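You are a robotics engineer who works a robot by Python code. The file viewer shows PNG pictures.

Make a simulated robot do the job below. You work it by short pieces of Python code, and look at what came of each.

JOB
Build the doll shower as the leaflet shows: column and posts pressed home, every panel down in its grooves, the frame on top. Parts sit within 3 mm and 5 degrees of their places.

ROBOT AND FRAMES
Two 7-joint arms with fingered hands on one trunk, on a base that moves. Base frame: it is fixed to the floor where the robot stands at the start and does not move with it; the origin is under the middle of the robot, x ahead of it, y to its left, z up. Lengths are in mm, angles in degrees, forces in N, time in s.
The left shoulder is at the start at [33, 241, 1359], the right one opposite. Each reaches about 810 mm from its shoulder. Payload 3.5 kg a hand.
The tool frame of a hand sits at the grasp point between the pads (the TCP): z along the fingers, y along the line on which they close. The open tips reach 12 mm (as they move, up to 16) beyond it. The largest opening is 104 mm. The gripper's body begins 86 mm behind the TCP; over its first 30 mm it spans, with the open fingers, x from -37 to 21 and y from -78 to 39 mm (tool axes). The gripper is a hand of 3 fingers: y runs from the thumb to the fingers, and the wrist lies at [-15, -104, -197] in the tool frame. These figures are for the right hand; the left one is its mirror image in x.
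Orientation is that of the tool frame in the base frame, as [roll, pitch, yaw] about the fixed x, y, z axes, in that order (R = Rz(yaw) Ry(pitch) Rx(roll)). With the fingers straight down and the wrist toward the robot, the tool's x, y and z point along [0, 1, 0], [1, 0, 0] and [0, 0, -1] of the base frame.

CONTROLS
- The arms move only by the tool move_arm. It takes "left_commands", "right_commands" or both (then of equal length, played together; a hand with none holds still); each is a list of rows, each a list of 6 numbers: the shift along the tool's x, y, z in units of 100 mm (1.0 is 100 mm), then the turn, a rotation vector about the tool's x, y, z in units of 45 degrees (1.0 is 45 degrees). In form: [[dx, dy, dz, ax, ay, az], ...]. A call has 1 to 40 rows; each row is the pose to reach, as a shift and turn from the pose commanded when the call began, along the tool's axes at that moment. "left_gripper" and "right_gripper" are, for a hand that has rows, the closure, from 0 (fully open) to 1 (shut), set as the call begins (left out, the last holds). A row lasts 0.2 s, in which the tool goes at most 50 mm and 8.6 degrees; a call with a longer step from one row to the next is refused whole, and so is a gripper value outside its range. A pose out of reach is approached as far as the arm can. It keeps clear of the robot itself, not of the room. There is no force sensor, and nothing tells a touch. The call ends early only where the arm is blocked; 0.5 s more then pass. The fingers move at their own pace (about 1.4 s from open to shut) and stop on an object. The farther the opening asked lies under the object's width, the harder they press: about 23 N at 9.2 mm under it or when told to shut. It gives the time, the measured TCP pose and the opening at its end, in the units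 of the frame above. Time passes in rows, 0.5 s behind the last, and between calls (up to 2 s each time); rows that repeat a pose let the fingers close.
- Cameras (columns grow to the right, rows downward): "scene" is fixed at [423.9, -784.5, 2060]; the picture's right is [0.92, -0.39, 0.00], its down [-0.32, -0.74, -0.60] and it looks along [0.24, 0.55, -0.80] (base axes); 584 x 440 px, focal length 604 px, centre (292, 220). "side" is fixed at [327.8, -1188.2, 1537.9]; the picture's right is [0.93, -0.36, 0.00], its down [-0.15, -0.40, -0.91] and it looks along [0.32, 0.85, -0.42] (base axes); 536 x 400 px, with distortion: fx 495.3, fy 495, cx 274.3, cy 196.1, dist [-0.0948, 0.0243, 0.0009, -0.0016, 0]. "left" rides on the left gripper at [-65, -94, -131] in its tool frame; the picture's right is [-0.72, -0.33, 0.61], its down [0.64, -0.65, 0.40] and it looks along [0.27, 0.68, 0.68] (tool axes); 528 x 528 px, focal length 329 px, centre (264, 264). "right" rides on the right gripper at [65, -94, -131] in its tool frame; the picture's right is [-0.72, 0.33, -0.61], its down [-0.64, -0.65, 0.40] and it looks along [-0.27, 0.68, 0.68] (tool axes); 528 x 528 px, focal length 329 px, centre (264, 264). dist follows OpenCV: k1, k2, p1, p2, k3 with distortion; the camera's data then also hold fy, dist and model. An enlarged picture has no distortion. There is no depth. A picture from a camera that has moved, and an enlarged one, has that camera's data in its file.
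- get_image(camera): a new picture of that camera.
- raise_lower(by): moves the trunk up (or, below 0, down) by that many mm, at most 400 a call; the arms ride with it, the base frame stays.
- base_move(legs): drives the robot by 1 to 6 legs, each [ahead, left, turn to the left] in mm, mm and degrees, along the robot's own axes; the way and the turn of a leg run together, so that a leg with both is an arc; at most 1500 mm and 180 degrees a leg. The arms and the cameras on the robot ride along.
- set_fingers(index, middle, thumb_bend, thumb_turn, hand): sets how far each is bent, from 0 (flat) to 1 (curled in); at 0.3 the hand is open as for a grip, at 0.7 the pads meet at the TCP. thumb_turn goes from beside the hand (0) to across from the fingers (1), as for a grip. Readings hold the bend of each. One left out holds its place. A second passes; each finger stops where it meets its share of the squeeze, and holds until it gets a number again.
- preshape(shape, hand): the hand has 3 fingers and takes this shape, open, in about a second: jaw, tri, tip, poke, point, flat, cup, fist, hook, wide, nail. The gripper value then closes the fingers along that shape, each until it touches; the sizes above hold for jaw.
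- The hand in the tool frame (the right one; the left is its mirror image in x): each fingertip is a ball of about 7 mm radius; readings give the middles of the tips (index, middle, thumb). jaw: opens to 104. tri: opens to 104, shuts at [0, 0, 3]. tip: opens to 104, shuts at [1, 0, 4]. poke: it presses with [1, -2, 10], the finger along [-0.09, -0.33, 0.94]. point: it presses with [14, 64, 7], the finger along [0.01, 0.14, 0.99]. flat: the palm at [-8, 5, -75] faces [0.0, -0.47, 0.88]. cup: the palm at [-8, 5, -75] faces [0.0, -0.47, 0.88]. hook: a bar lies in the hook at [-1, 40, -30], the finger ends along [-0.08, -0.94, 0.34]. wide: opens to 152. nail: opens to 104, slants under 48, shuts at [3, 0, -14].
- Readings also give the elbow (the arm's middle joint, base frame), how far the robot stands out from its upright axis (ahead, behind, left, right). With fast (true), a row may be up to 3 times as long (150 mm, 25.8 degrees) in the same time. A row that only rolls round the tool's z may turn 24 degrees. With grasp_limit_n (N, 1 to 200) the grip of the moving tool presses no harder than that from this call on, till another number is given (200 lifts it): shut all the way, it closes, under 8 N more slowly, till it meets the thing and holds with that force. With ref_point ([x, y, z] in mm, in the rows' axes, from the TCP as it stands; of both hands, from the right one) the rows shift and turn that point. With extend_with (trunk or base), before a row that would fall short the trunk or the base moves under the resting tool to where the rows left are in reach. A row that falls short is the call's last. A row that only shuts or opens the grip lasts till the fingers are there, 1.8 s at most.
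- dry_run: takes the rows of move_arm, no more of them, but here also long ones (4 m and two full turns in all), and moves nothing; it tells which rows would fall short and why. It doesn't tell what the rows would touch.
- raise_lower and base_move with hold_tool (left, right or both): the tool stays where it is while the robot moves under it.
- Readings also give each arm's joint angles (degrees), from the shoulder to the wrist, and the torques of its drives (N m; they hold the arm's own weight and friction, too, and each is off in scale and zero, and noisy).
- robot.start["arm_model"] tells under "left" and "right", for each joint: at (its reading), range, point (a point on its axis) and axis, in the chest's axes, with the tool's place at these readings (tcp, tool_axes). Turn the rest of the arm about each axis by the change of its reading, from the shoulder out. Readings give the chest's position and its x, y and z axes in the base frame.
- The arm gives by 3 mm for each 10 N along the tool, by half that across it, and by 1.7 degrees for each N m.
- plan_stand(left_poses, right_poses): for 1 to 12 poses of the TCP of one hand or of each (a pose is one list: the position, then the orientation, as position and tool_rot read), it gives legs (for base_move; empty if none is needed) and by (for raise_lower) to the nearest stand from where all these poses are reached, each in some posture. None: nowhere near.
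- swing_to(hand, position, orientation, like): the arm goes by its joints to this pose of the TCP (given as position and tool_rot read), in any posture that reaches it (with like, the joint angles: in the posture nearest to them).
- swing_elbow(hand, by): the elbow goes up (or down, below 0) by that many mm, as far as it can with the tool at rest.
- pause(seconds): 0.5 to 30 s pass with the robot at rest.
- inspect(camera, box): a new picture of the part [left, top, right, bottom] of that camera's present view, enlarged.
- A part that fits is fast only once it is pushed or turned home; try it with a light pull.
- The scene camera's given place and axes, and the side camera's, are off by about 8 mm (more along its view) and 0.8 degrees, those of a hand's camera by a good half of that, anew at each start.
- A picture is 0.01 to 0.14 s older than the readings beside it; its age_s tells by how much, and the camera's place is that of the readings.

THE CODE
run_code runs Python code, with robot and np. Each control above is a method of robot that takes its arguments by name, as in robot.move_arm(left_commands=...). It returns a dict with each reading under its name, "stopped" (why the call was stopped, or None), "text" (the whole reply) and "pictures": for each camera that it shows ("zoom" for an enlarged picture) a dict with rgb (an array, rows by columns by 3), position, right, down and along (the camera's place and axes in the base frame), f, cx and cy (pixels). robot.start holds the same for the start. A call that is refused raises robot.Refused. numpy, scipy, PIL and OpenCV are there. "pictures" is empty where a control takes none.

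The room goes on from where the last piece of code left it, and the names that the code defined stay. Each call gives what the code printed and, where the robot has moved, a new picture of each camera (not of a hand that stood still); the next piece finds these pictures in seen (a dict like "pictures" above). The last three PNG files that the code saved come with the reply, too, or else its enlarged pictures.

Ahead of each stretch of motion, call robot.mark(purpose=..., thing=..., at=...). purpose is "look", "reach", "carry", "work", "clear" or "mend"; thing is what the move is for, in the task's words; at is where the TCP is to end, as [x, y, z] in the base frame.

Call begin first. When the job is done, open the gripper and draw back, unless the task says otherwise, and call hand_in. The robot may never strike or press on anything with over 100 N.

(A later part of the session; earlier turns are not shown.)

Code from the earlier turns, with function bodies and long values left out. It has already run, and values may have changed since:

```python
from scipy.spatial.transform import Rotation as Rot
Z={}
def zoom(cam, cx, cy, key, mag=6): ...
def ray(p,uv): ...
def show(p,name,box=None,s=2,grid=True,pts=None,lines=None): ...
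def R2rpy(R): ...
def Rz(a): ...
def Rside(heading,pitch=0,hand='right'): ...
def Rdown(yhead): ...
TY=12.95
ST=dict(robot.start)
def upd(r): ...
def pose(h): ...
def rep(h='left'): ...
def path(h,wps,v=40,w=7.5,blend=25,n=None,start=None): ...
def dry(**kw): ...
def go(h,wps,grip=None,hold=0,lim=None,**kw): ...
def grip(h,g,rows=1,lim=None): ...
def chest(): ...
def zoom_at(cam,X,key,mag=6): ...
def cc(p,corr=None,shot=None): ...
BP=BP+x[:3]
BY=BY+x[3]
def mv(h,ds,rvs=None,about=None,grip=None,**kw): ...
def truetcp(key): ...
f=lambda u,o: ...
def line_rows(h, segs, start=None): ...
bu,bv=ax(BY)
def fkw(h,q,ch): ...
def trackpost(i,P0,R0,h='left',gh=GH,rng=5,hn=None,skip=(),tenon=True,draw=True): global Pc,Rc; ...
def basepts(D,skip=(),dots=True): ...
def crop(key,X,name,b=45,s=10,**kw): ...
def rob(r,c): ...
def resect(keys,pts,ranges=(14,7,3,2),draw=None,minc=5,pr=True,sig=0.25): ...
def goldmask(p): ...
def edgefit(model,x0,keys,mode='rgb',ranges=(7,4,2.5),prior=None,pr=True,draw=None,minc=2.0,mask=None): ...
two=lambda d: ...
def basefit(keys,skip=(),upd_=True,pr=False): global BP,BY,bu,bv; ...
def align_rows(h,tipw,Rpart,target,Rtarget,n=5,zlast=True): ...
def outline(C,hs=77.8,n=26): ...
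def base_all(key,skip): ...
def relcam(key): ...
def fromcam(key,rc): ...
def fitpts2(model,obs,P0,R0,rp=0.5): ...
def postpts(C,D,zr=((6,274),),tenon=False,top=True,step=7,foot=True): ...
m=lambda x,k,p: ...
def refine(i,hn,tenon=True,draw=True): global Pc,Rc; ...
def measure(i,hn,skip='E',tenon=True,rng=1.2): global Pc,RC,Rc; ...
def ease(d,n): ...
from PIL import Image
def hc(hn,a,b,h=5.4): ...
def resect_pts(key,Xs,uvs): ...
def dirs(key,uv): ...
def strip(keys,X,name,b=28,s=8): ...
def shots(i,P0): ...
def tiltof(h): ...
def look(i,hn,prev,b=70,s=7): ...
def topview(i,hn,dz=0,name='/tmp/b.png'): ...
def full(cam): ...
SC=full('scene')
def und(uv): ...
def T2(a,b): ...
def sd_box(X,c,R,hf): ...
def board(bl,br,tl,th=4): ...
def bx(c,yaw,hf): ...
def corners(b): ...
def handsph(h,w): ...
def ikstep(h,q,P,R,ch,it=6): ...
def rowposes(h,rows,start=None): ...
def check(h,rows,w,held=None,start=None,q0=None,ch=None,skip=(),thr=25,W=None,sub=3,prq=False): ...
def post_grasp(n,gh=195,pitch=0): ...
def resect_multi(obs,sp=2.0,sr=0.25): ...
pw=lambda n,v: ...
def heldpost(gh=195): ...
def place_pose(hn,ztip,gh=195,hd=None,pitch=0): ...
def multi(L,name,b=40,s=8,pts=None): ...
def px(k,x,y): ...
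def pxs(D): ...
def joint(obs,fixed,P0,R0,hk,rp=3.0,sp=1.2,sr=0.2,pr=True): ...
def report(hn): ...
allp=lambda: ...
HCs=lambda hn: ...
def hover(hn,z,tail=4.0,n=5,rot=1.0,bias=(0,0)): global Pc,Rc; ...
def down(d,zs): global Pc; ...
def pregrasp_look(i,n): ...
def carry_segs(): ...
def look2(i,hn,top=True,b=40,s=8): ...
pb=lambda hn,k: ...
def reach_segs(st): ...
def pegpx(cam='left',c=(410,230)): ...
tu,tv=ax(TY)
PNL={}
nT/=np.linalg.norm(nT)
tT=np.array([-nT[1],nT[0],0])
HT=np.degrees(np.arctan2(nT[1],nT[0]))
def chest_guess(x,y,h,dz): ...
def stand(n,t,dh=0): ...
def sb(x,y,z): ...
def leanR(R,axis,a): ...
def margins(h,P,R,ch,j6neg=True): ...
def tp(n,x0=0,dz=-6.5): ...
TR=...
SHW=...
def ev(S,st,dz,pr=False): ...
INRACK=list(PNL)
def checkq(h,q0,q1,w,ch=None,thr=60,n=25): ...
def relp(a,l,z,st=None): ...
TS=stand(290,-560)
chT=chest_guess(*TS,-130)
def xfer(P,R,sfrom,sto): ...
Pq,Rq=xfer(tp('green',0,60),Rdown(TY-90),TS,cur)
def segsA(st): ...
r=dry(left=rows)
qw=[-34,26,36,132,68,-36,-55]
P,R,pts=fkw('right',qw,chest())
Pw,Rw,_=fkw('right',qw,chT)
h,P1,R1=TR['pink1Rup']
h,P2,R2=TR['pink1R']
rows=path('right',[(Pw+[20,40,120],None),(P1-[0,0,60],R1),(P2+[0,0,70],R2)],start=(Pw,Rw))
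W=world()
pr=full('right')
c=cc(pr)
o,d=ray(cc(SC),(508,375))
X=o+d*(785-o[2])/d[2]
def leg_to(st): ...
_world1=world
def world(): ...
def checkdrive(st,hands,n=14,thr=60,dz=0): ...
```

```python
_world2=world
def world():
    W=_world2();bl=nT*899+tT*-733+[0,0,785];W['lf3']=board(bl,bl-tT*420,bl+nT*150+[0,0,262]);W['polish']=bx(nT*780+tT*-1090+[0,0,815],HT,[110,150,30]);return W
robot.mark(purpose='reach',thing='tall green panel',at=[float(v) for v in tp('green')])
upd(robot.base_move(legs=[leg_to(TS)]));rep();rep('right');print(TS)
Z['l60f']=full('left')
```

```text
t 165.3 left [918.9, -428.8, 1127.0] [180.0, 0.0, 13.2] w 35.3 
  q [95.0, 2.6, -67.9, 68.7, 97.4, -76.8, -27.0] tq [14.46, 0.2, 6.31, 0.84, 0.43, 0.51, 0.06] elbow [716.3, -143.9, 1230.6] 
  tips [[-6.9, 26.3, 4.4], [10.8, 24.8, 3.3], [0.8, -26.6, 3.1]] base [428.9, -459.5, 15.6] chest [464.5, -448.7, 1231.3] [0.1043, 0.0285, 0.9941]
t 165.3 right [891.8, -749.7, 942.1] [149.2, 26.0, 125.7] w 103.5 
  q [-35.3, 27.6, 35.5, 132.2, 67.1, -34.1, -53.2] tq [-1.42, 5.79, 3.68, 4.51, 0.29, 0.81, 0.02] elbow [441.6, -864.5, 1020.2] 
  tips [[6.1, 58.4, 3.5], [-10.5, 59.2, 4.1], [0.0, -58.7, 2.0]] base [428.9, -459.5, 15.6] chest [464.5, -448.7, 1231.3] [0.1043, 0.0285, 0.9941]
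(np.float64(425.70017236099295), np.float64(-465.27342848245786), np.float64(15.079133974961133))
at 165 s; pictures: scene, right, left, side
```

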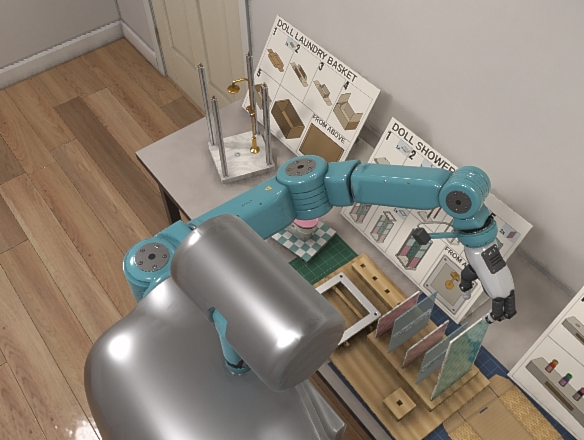

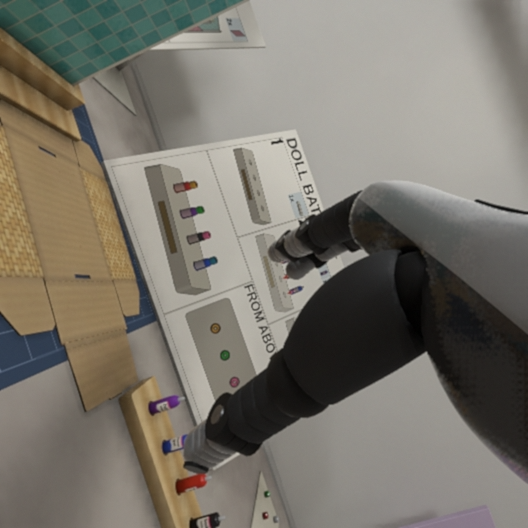

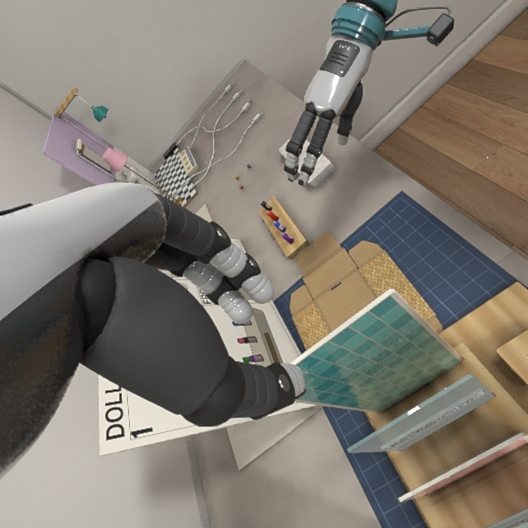

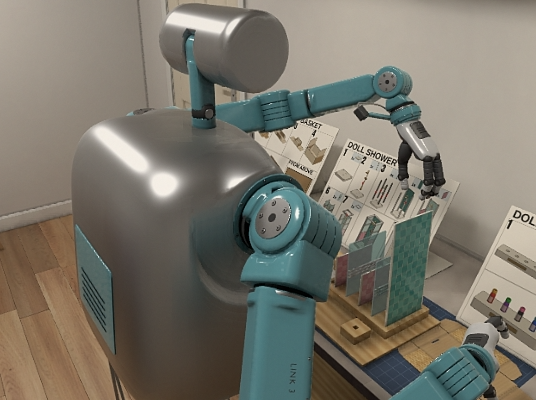

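```python
def pp(n,u,w=None,s=0):
    p=PNL[n];return p['S']+p['R']@np.array([u,s,p['h'] if w is None else w],float)
LP={'gtf':pp('green',-58),'g2tf':pp('glass2',-58),'g2tb':pp('glass2',58),'p2tb':pp('pink2',58),'gsb':pp('green',60,0,1.5),'gsf':pp('green',-60,0,1.5)}
zoom_at('left',LP['gtf'],'l60a',4);zoom_at('left',LP['g2tf'],'l60b',4);zoom_at('left',LP['g2tb'],'l60c',4);zoom_at('left',LP['p2tb'],'l60d',4)
multi([('l60a',LP['gtf']),('l60b',LP['g2tf'])],'/tmp/a.png',pts=list(LP.values()));multi([('l60c',LP['g2tb']),('l60d',LP['p2tb'])],'/tmp/b.png',pts=list(LP.values()))
P,R=pose('left');zoom_at('side',P+[0,0,-10],'sd60',6);zoom_at('scene',P+[0,0,-10],'sc60',6)
tips=[P+R@np.array(t) for t in ST['left_fingertips']]
multi([('sd60',P),('sc60',P)],'/tmp/c.png',pts=tips+[pp('green',-58),pp('green',58)],b=160,s=2)
```

```text
at 165 s; pictures: a.png, b.png, c.png
```

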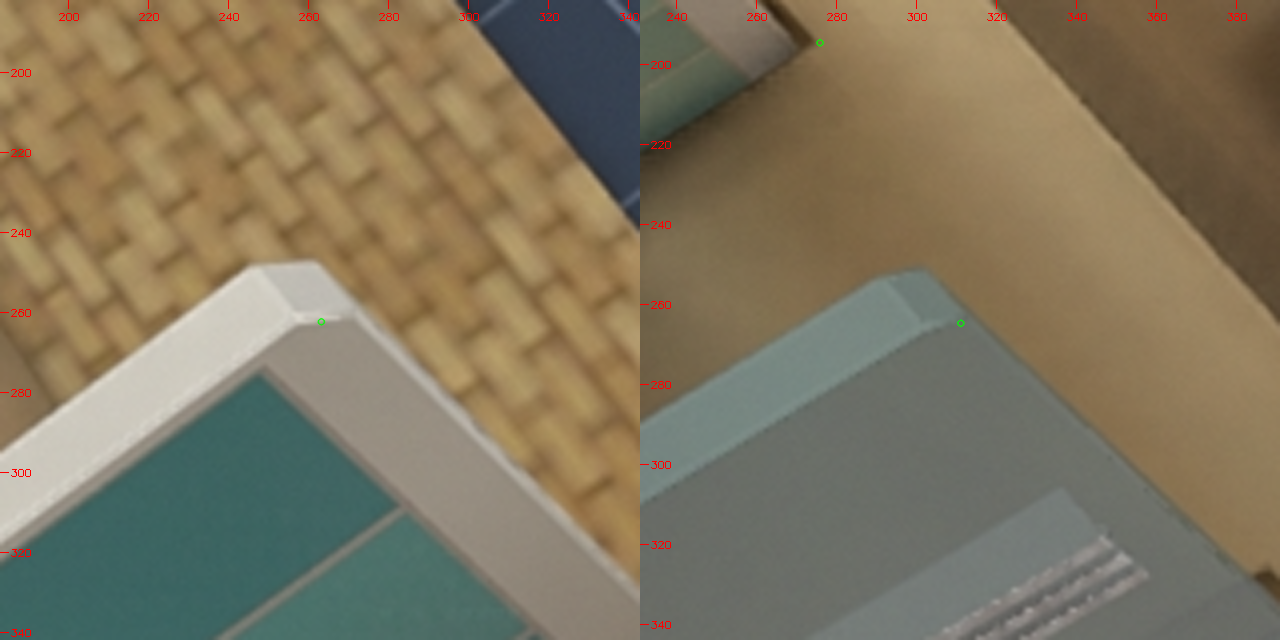

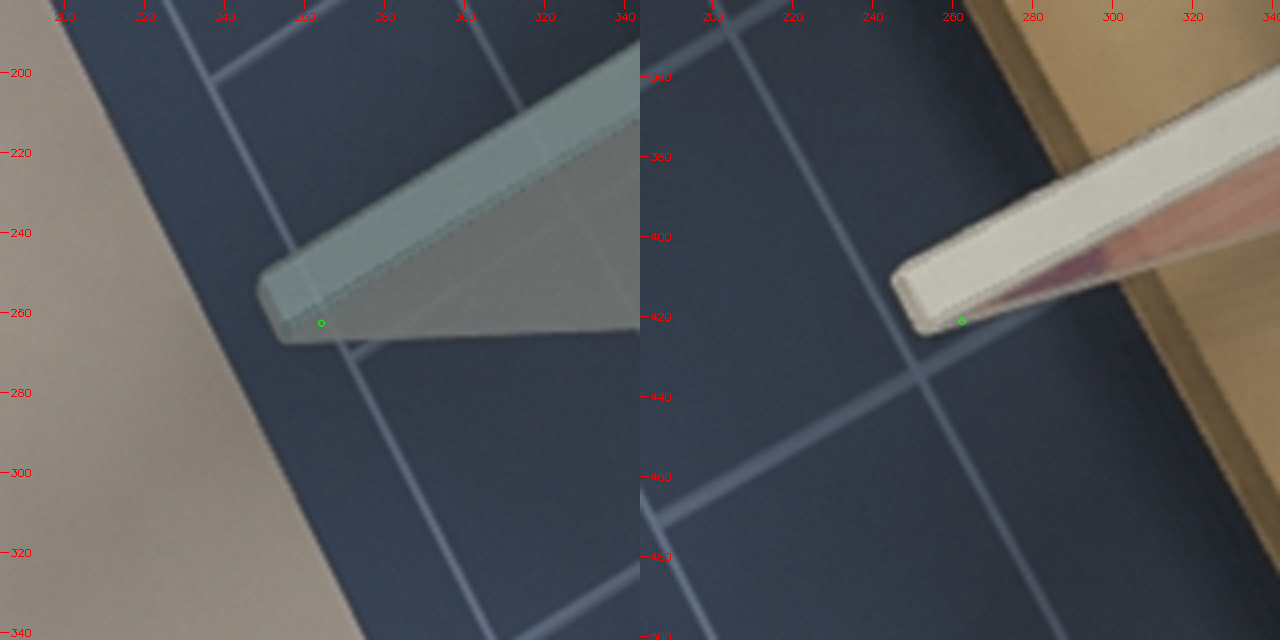

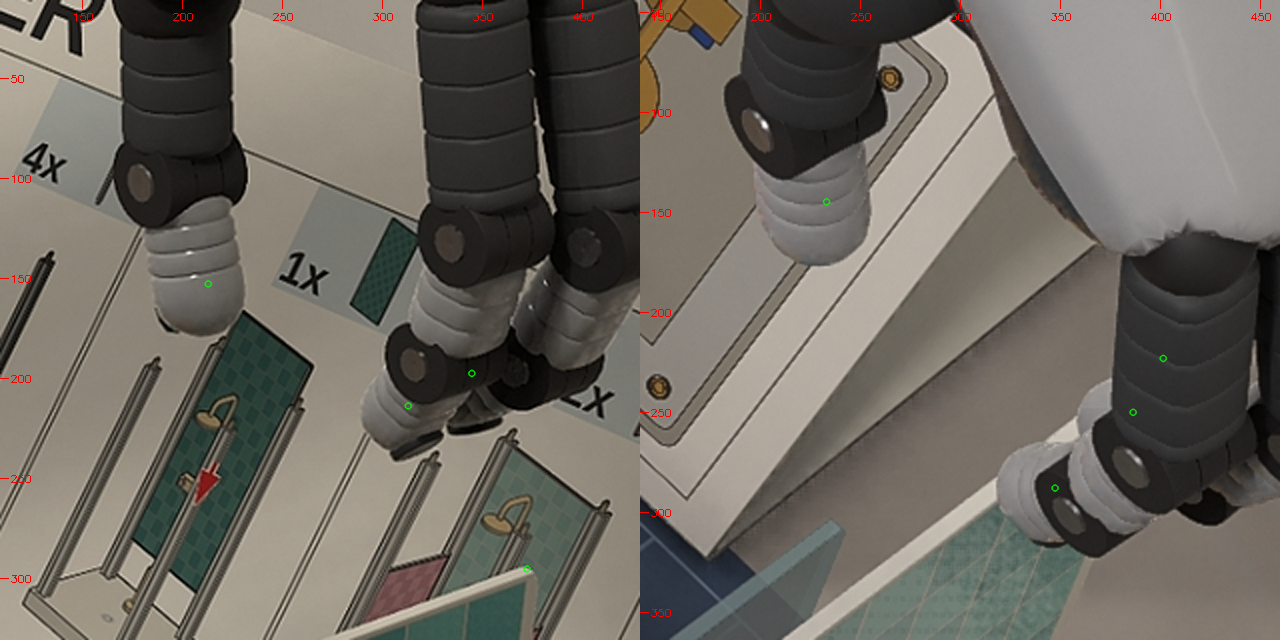

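```python
resect_multi({'l60a':[(LP['gtf'],px('l60a',275,290))],'l60b':[(LP['g2tf'],px('l60b',902,303)),(LP['gsf'],px('l60b',800,46))],'l60c':[(LP['g2tb'],px('l60c',277,302))],'l60d':[(LP['p2tb'],px('l60d',912,298))]},sp=3,sr=0.3)
Pt,Rt=truetcp('l60a');P,R=pose('left');print('true-read',Pt-P,np.degrees(Rot.from_matrix(Rt@R.T).as_rotvec()))
multi([('sd60',P),('sc60',P)],'/tmp/c.png',pts=[Pt+Rt@np.array(t) for t in ST['left_fingertips']],b=160,s=2)
```

```text
resect [ 2.22  1.95 -1.96  0.14 -0.25 -0.36] [-0.38  0.07  0.49  0.25 -0.31 -0.03  0.02 -0.48  0.13  0.18]
true-read [-1.44  1.29 -1.4 ] [-0.77 -0.01  0.31]
at 165 s; pictures: c.png
```

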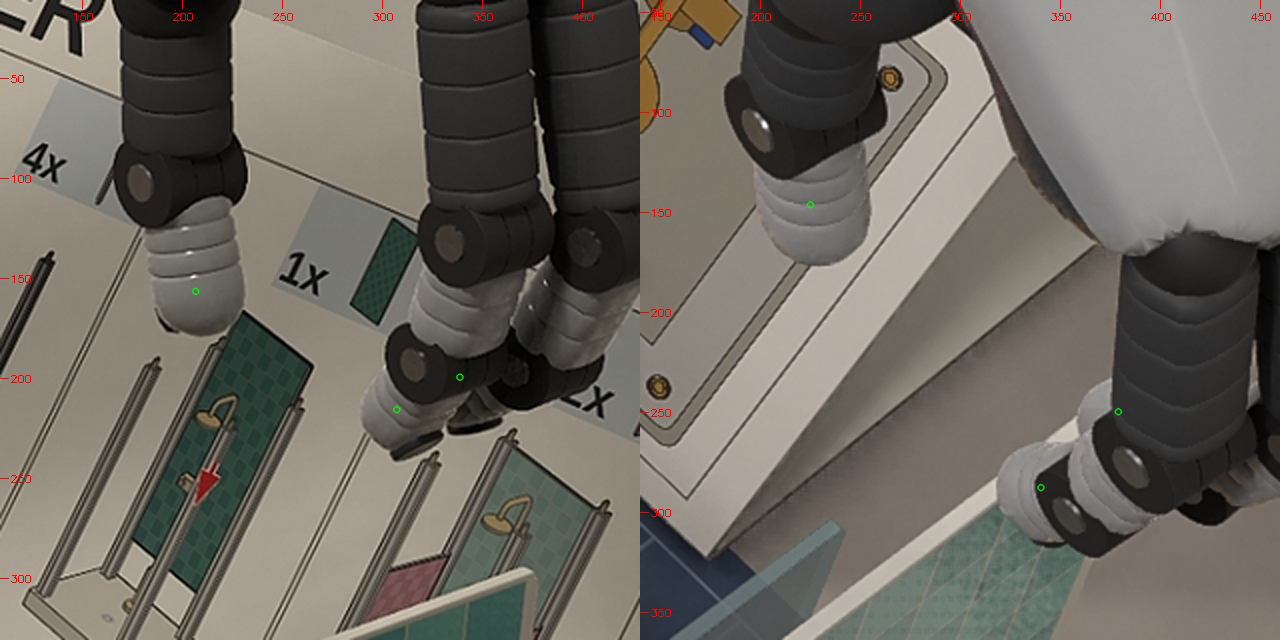

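```python
def goto_true(h,Pt,Rt,Pg,Rg,via=None,**kw):
    P,R=pose(h);f=lambda X:P+(R@Rt.T)@(np.array(X)-Pt);g=lambda Q:(R@Rt.T)@Q
    return [(f(X),g(Q)) for X,Q in (via or [])+[(Pg,Rg)]]
Pg=tp('green')-tv*2.0;Rg=Rdown(TY-90)
wps=goto_true('left',Pt,Rt,Pg,Rg,via=[(Pg+[0,0,28],Rg)])
go('left',wps,v=16,blend=8,grip=0.74,lim=10)
grip('left',1.0,lim=10);rep()
P,R=pose('left');zoom_at('side',P+[0,0,10],'sd61',6);zoom_at('scene',P+[0,0,10],'sc61',6);zoom('left',264,330,'l61',3)
multi([('sd61',P+[0,0,15]),('sc61',P+[0,0,15])],'/tmp/c.png',b=160,s=2);Image.fromarray(Z['l61']['rgb']).save('/tmp/a.png')
```

```text
t 169.4 left [923.1, -440.3, 1060.8] [-179.7, -0.1, 12.8] w 0.0 
  q [88.1, 2.0, -71.0, 69.8, 92.6, -71.8, -28.7] tq [14.88, -0.2, 6.88, 1.48, 0.48, 0.58, 0.01] elbow [713.1, -149.3, 1195.9] 
  tips [[-5.5, 3.3, 4.0], [11.2, 4.9, 3.2], [0.2, -9.7, 3.2]] base [429.2, -459.9, 15.6] chest [464.6, -448.9, 1231.3] [0.1042, 0.0287, 0.9941]
at 169 s; pictures: scene, left, side, c.png, a.png
```

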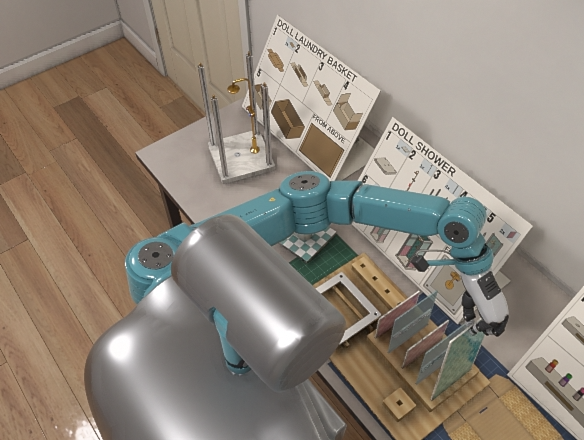

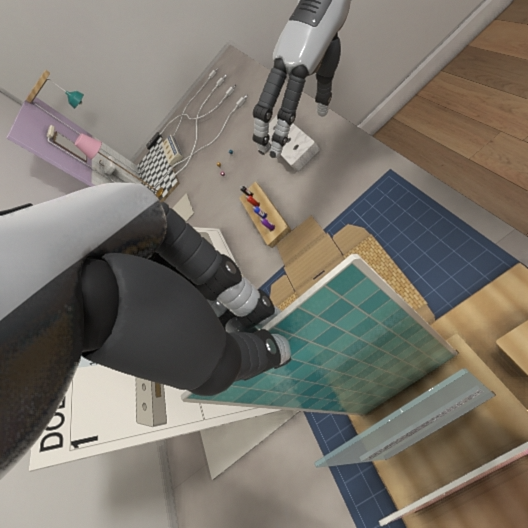

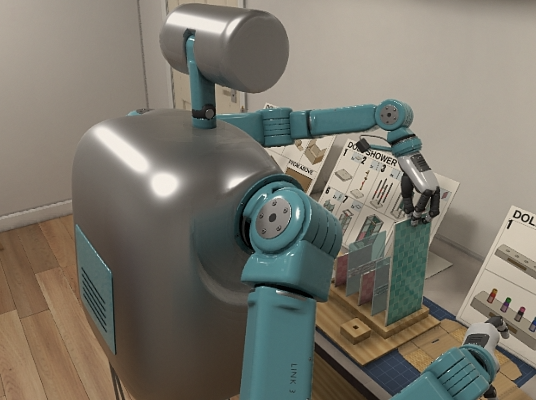

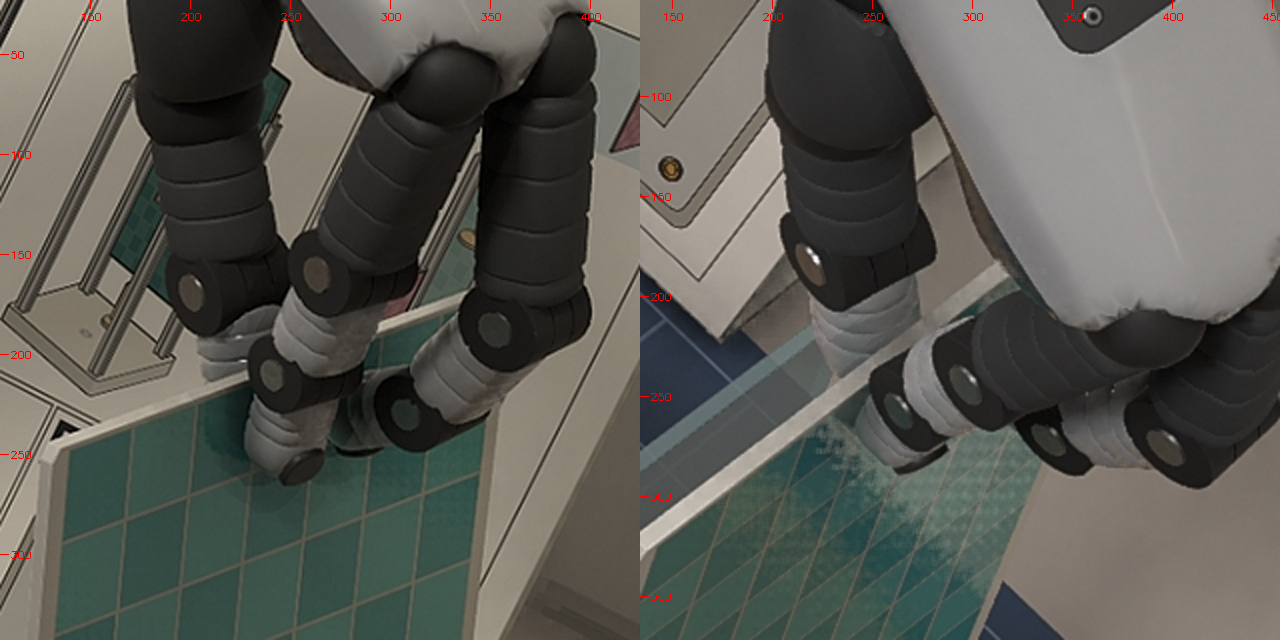

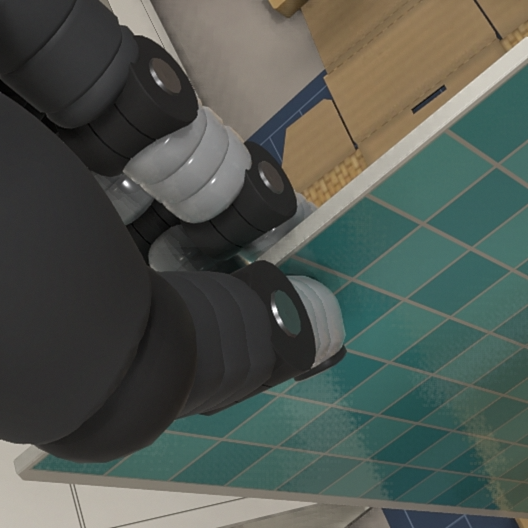

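```python
import inspect as _ins
Z['sc62']=full('scene'); Z['sd62']=full('side'); Z['l62']=full('left')
show(Z['sc62'],'/tmp/a.png',s=2); show(Z['sd62'],'/tmp/b.png',s=2); show(Z['l62'],'/tmp/c.png',s=2)
print(pose('left'))
```

```text
(array([ 923.1, -440.3, 1060.8]), array([[ 0.98,  0.22,  0.  ],
       [ 0.22, -0.98,  0.01],
       [ 0.  , -0.01, -1.  ]]))
at 169 s; pictures: a.png, b.png, c.png
```

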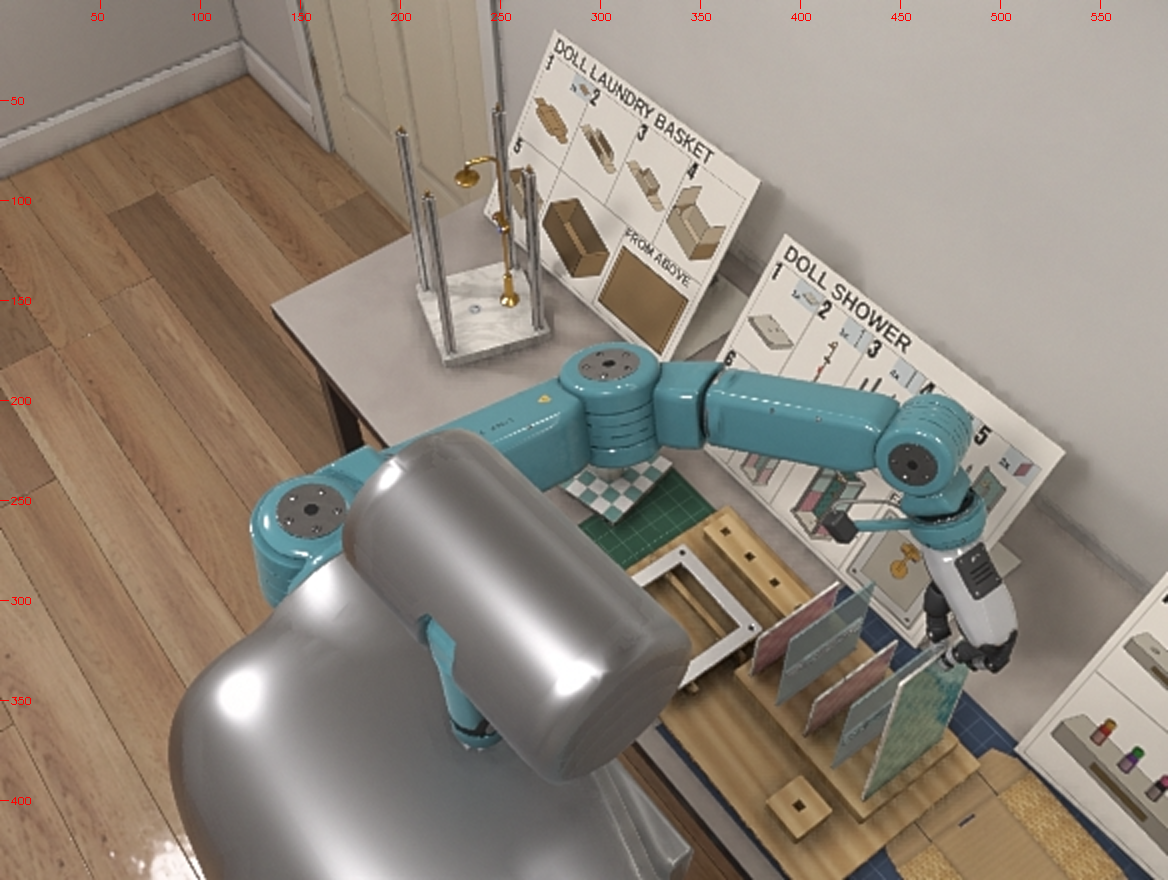

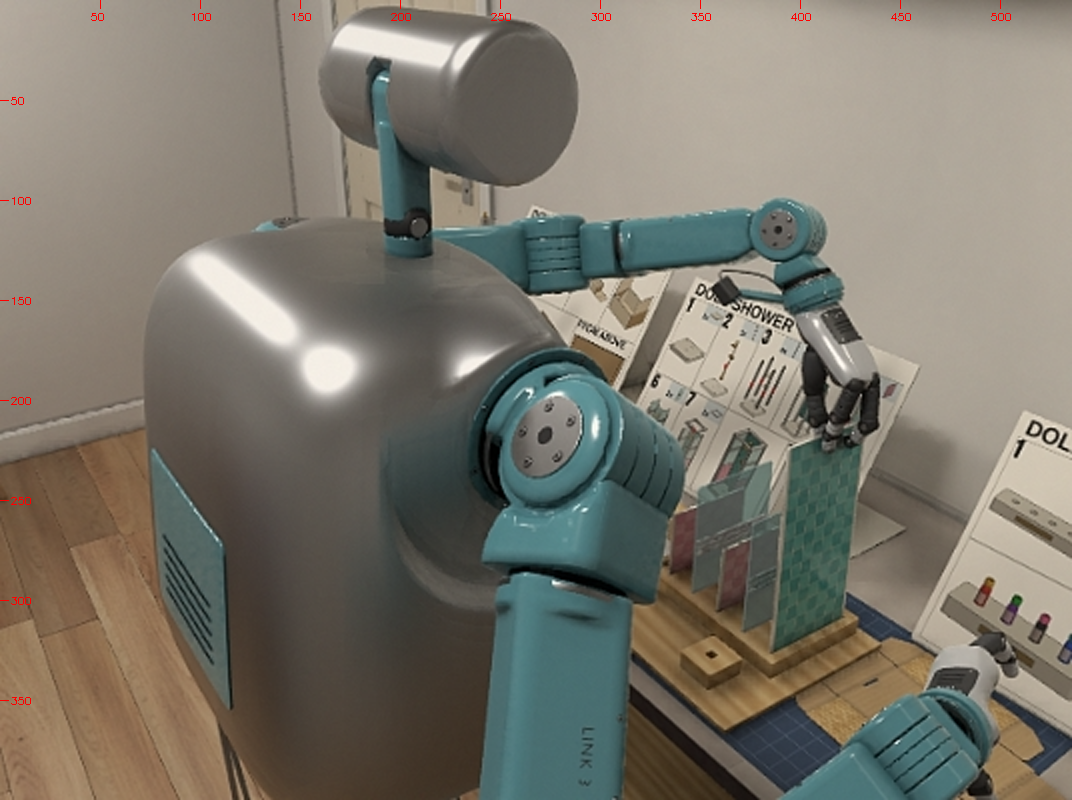

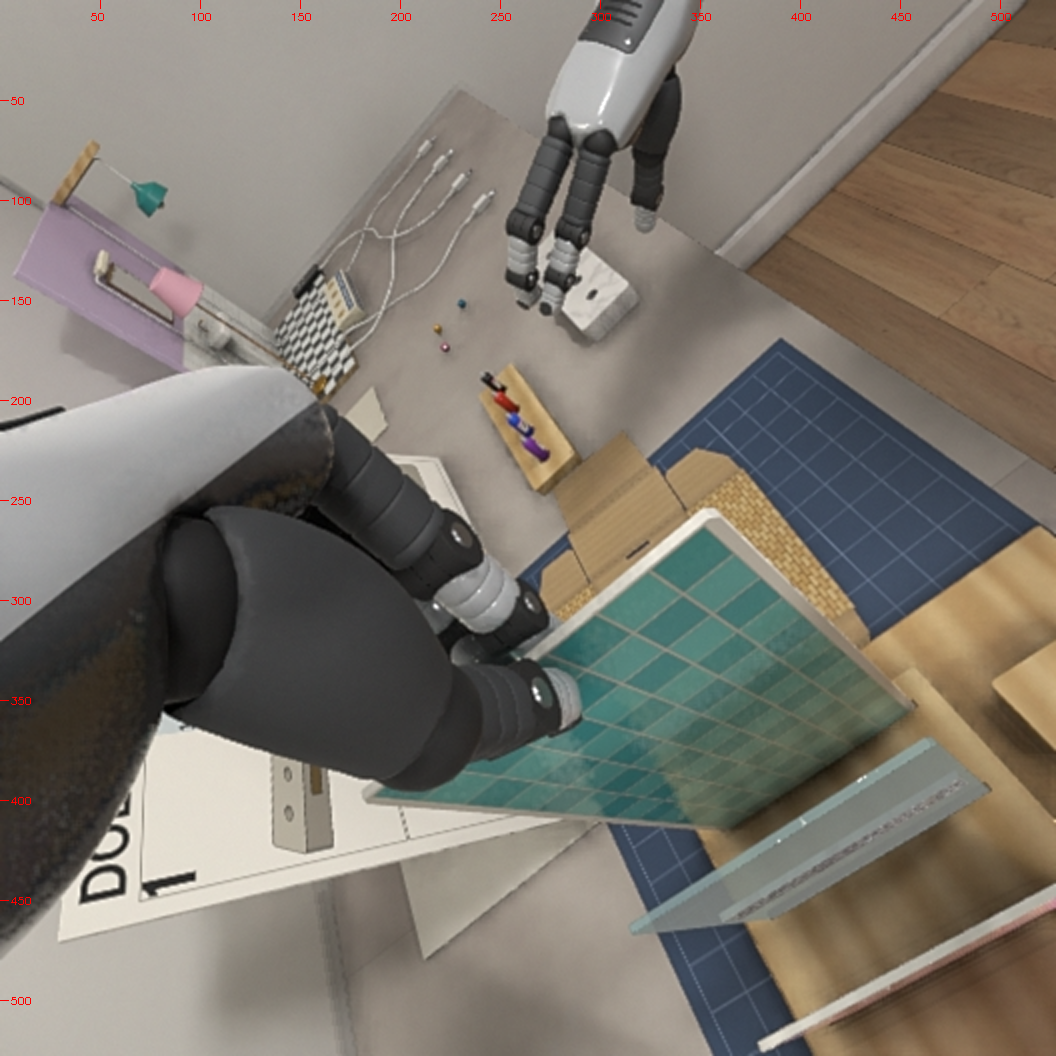

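```python
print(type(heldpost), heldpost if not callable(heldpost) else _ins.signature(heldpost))
hs=handsph('left',3); print(type(hs), [type(a) for a in hs], np.shape(hs[0]))
W=world(); 
for k,v in W.items(): print(k, [np.round(a,0).tolist() if np.ndim(a)<2 else 'R' for a in v])
print(nT,tT,HT,TS)
for n,t,hd_ in [(290,110,3),(290,160,3),(290,135,3),(290,160,8),(290,200,3),(290,110,15.6),(290,160,15.6)]:
    st=stand(n,t,hd_-HT)
    print(n,t,hd_,np.round(st,1)); ev(SHW,st,-130,True)
```

```text
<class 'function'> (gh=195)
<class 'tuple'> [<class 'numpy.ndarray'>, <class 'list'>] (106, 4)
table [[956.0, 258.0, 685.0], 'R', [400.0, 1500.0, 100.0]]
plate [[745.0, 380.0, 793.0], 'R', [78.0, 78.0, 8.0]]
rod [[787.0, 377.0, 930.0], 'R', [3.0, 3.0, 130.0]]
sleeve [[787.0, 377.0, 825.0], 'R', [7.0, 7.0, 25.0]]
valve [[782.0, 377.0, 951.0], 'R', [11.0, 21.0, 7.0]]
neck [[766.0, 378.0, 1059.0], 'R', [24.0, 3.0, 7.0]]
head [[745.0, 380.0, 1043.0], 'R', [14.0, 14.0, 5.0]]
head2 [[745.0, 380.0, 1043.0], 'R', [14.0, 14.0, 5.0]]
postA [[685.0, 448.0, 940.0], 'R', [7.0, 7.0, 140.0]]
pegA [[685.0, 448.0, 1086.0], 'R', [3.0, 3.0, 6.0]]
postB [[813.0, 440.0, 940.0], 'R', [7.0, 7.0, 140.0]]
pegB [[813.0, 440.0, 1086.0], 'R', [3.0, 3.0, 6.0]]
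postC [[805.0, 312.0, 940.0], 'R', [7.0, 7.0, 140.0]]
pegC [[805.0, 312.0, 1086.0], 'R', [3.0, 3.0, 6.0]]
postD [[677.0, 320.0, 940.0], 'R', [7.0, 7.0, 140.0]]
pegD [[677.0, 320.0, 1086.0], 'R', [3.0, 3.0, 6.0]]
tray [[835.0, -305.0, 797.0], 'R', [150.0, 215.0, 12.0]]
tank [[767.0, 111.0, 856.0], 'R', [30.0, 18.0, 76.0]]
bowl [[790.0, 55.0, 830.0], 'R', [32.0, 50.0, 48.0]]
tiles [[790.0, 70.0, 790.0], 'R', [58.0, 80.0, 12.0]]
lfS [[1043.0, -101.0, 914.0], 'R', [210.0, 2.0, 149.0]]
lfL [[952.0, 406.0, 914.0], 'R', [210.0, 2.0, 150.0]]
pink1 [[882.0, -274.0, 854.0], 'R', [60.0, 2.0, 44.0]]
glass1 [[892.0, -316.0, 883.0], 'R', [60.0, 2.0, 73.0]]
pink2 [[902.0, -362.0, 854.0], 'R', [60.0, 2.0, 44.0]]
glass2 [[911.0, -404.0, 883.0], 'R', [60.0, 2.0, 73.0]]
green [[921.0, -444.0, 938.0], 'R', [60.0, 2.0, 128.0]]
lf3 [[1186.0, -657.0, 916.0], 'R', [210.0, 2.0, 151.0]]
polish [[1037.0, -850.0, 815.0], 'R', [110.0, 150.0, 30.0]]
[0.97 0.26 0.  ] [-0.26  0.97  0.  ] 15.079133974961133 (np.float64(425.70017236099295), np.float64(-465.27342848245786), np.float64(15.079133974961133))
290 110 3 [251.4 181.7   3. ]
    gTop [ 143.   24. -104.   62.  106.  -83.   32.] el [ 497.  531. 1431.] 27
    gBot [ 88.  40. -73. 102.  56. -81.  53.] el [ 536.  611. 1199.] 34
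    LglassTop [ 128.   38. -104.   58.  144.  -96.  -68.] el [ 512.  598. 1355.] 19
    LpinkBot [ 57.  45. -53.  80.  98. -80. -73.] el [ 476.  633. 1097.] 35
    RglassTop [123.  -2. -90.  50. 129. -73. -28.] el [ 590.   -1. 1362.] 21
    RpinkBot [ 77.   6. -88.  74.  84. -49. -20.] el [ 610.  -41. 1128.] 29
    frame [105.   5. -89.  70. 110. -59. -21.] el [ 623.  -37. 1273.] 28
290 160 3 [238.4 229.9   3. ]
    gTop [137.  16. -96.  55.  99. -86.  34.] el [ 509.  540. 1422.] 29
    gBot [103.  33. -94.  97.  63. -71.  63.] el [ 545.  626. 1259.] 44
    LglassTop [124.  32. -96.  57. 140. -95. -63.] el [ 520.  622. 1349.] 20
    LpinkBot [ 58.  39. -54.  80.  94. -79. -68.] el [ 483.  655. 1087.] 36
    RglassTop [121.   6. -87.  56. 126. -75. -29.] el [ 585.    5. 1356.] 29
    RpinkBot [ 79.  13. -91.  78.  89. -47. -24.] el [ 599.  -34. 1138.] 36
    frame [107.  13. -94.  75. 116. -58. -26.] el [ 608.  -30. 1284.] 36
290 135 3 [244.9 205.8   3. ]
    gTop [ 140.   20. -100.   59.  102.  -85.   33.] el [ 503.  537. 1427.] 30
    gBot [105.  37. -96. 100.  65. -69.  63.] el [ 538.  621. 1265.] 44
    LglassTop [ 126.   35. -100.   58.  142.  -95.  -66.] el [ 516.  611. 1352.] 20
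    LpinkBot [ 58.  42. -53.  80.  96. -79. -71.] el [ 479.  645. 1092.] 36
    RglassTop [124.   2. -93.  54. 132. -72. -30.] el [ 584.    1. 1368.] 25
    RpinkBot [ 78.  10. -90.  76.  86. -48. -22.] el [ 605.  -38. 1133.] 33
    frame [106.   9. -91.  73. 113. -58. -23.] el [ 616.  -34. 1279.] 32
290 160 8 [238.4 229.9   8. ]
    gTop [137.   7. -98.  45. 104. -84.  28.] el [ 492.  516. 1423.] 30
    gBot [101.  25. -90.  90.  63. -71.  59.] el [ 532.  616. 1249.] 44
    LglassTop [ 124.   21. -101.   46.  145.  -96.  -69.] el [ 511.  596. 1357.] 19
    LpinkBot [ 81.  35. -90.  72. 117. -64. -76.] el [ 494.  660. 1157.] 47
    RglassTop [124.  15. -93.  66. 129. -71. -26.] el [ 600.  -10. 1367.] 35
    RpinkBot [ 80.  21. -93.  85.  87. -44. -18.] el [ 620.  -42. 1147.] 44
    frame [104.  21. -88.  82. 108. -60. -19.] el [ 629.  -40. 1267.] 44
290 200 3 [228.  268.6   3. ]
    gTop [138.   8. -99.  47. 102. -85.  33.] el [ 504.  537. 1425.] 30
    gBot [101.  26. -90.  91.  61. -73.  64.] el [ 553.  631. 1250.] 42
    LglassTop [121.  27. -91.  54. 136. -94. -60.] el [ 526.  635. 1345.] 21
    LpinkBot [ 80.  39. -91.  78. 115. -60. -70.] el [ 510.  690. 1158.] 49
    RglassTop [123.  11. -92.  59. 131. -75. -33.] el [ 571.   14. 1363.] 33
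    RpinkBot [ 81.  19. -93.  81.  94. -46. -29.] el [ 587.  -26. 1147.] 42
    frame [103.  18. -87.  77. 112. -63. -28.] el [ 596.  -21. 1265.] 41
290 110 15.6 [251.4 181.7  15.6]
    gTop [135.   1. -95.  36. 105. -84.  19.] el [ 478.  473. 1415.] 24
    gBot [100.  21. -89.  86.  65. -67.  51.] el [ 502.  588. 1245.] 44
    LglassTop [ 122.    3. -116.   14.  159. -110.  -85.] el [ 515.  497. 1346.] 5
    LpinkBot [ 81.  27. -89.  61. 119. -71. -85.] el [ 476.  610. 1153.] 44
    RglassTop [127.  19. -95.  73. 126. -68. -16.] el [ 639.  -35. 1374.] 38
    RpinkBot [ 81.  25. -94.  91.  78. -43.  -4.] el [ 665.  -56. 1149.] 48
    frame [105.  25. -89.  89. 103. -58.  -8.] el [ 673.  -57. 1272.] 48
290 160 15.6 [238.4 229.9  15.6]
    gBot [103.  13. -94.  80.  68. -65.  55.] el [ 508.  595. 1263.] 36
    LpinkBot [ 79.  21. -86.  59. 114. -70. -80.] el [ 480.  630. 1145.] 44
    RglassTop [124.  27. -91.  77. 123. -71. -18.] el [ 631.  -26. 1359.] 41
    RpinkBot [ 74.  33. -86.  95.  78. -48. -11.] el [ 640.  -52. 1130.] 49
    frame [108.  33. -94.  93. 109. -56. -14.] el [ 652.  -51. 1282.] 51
at 169 s; pictures: none, as the robot has not moved
```

```python
SS=stand(290,135,3-HT)
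def heldpanel(H,x0=0,gd=7,y=-2.8):
    return np.array([(x+x0,y,z-gd,1.5) for x in np.linspace(-58.5,58.5,9) for z in np.linspace(1.5,H-1.5,max(3,int(H/15)))])
print(np.shape(heldpost()), heldpost()[:2])
INRACK.remove('green')
P0,R0=pose('left')
cur=ST['robot x, y, heading']
Pc,Rc=xfer(sb(64,0,585),Rdown(BY),SS,cur); print(Pc,R2rpy(Rc))
segs=[([(P0-tv*10+[0,0,26],R0)],dict(v=9)),]
try:
    rows=line_rows('left',segs); print(len(rows))
except Exception as e: print('ERR',e)
```

```text
(36, 4) [[-87.   -4.    3.2   9. ]
 [-79.   -4.    3.2   9. ]]
[ 942.64 -171.   1385.35] [180.     0.    98.97]
6
at 169 s; pictures: none, as the robot has not moved
```

```python
wps=[(P0-tv*11+[0,0,45],R0),(P0-tv*8+[0,0,200],R0),(np.array([930,-380,1345.]),Rz(25)@R0),(Pc,Rc)]
segs=[([(P0-tv*8+[0,0,24],R0)],dict(v=9)),(wps,dict(v=40,blend=50))]
rows=line_rows('left',segs); print(len(rows))
check('left',rows,3,heldpanel(268),skip=('tray',),prq=True,thr=45)
dry(left=rows)
```

```text
24
    3 [ 924. -444. 1073.] [ 90.   1. -70.  68.  93. -73. -29.] el [ 716. -155. 1204.] err 0.0
    6 [ 925. -448. 1093.] [ 92.  -1. -69.  66.  94. -74. -28.] el [ 718. -161. 1216.] err 0.0
    9 [ 925. -448. 1191.] [103.  -5. -64.  57. 100. -83. -28.] el [ 718. -182. 1276.] err 0.0
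    12 [ 927. -422. 1288.] [115.  -6. -61.  46. 102. -89. -23.] el [ 701. -190. 1339.] err 0.0
    15 [ 931. -361. 1344.] [122.   2. -63.  48.  98. -90.  -6.] el [ 681. -158. 1373.] err 0.0
    18 [ 936. -289. 1363.] [125.  10. -67.  55.  93. -92.  10.] el [ 662. -117. 1385.] err 0.0
    21 [ 940. -215. 1377.] [129.  15. -72.  55.  87. -95.  23.] el [ 644.  -95. 1396.] err 0.0
    24 [ 943. -171. 1385.] [131.  16. -76.  51.  83. -97.  29.] el [ 637.  -93. 1404.] err 0.0
check 24 rows: table/held 15@1, glass2/held 29@1 | q end [131.  16. -76.  51.  83. -97.  29.] err 0.0
dry: every row is in reach
left fingertips at the last pose, as now bent (base frame): [[946.0, -177.0, 1382.0], [946.0, -160.0, 1383.0], [932.0, -173.0, 1383.0]]
at 169 s; pictures: scene, side
```

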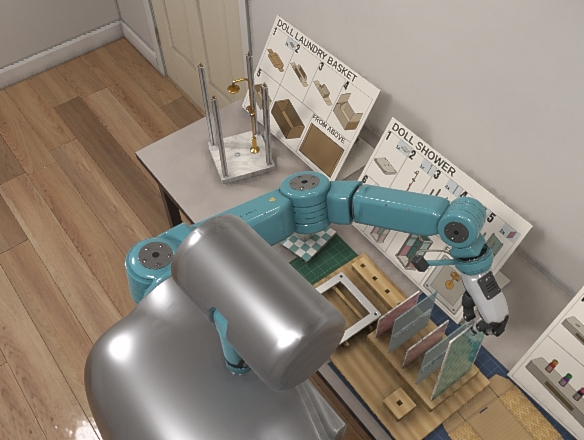

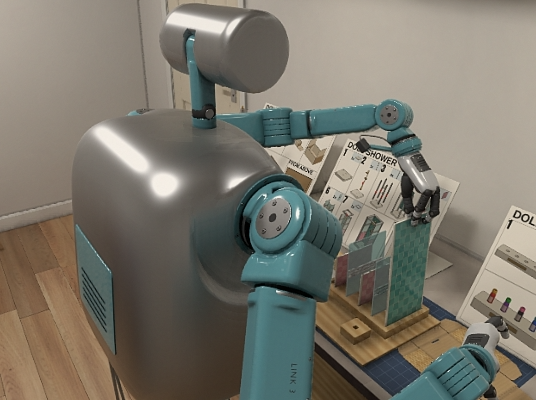

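```python
robot.mark(purpose='carry',thing='green back panel',at=[float(v) for v in np.round(Pc)])
rows=line_rows('left',[([(P0-tv*8+[0,0,22],R0),(P0-tv*10+[0,0,50],R0)],dict(v=10,blend=10))]); print(len(rows))
r=robot.move_arm(left_commands=rows); upd(r); rep('left')
Z['sc63']=full('scene'); Z['sd63']=full('side'); Z['l63']=full('left')
```

```text
8
t 171.3 left [923.3, -448.7, 1110.6] [-179.7, -0.1, 12.7] w 0.0 
  q [93.2, -1.1, -67.9, 65.8, 94.6, -76.1, -27.8] tq [15.41, -0.7, 6.75, 0.98, 0.53, 0.57, 0.06] elbow [718.7, -166.6, 1225.4] 
  tips [[-5.5, 1.5, 3.8], [9.6, 6.2, 3.4], [0.4, -10.5, 2.2]] base [429.1, -459.9, 15.6] chest [464.6, -448.9, 1231.3] [0.1042, 0.0287, 0.9941]
at 171 s; pictures: scene, left, side
```

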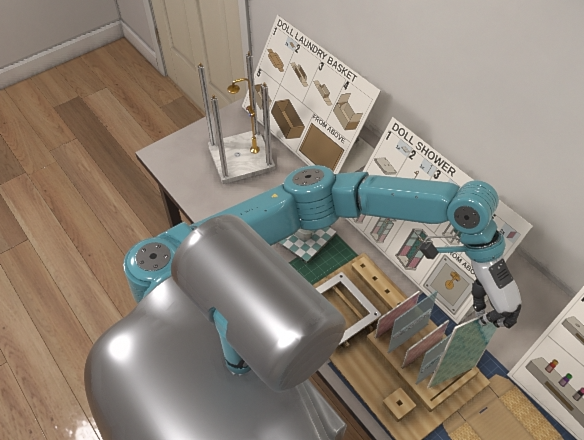

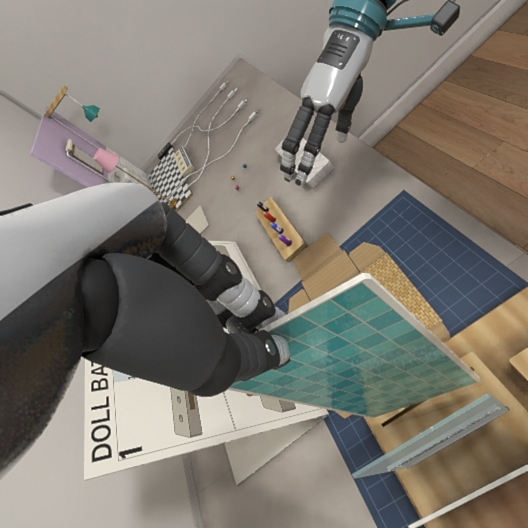

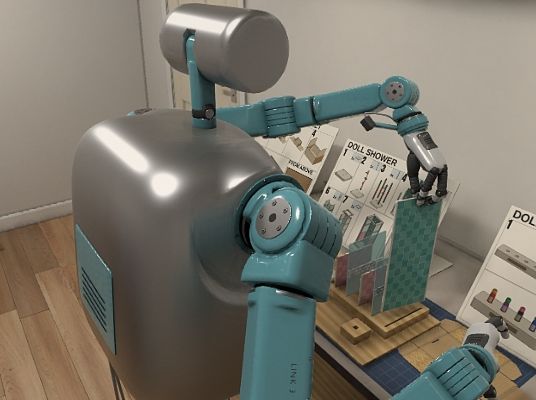

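```python
P,R=pose('left')
def pcorn(P,R,H,x0=0,gd=7,y=-2.8):
    return {k:P+R@np.array([x0+sx*60,y,z]) for k,(sx,z) in dict(TF=(-1,-gd),TB=(1,-gd),BF=(-1,H-gd),BB=(1,H-gd)).items()}
Cn=pcorn(P,R,268)
zoom('left',440,380,'l63a',4); zoom('left',360,290,'l63b',4)
zoom_at('side',P+[0,0,-130],'sd63a',3); zoom_at('scene',P+[0,0,-130],'sc63a',3)
show(Z['l63'],'/tmp/a.png',box=[200,240,528,480],s=4)
show(Z['sd63a'],'/tmp/b.png',s=2); show(Z['sc63a'],'/tmp/c.png',s=2)
```

```text
at 171 s; pictures: a.png, b.png, c.png
```

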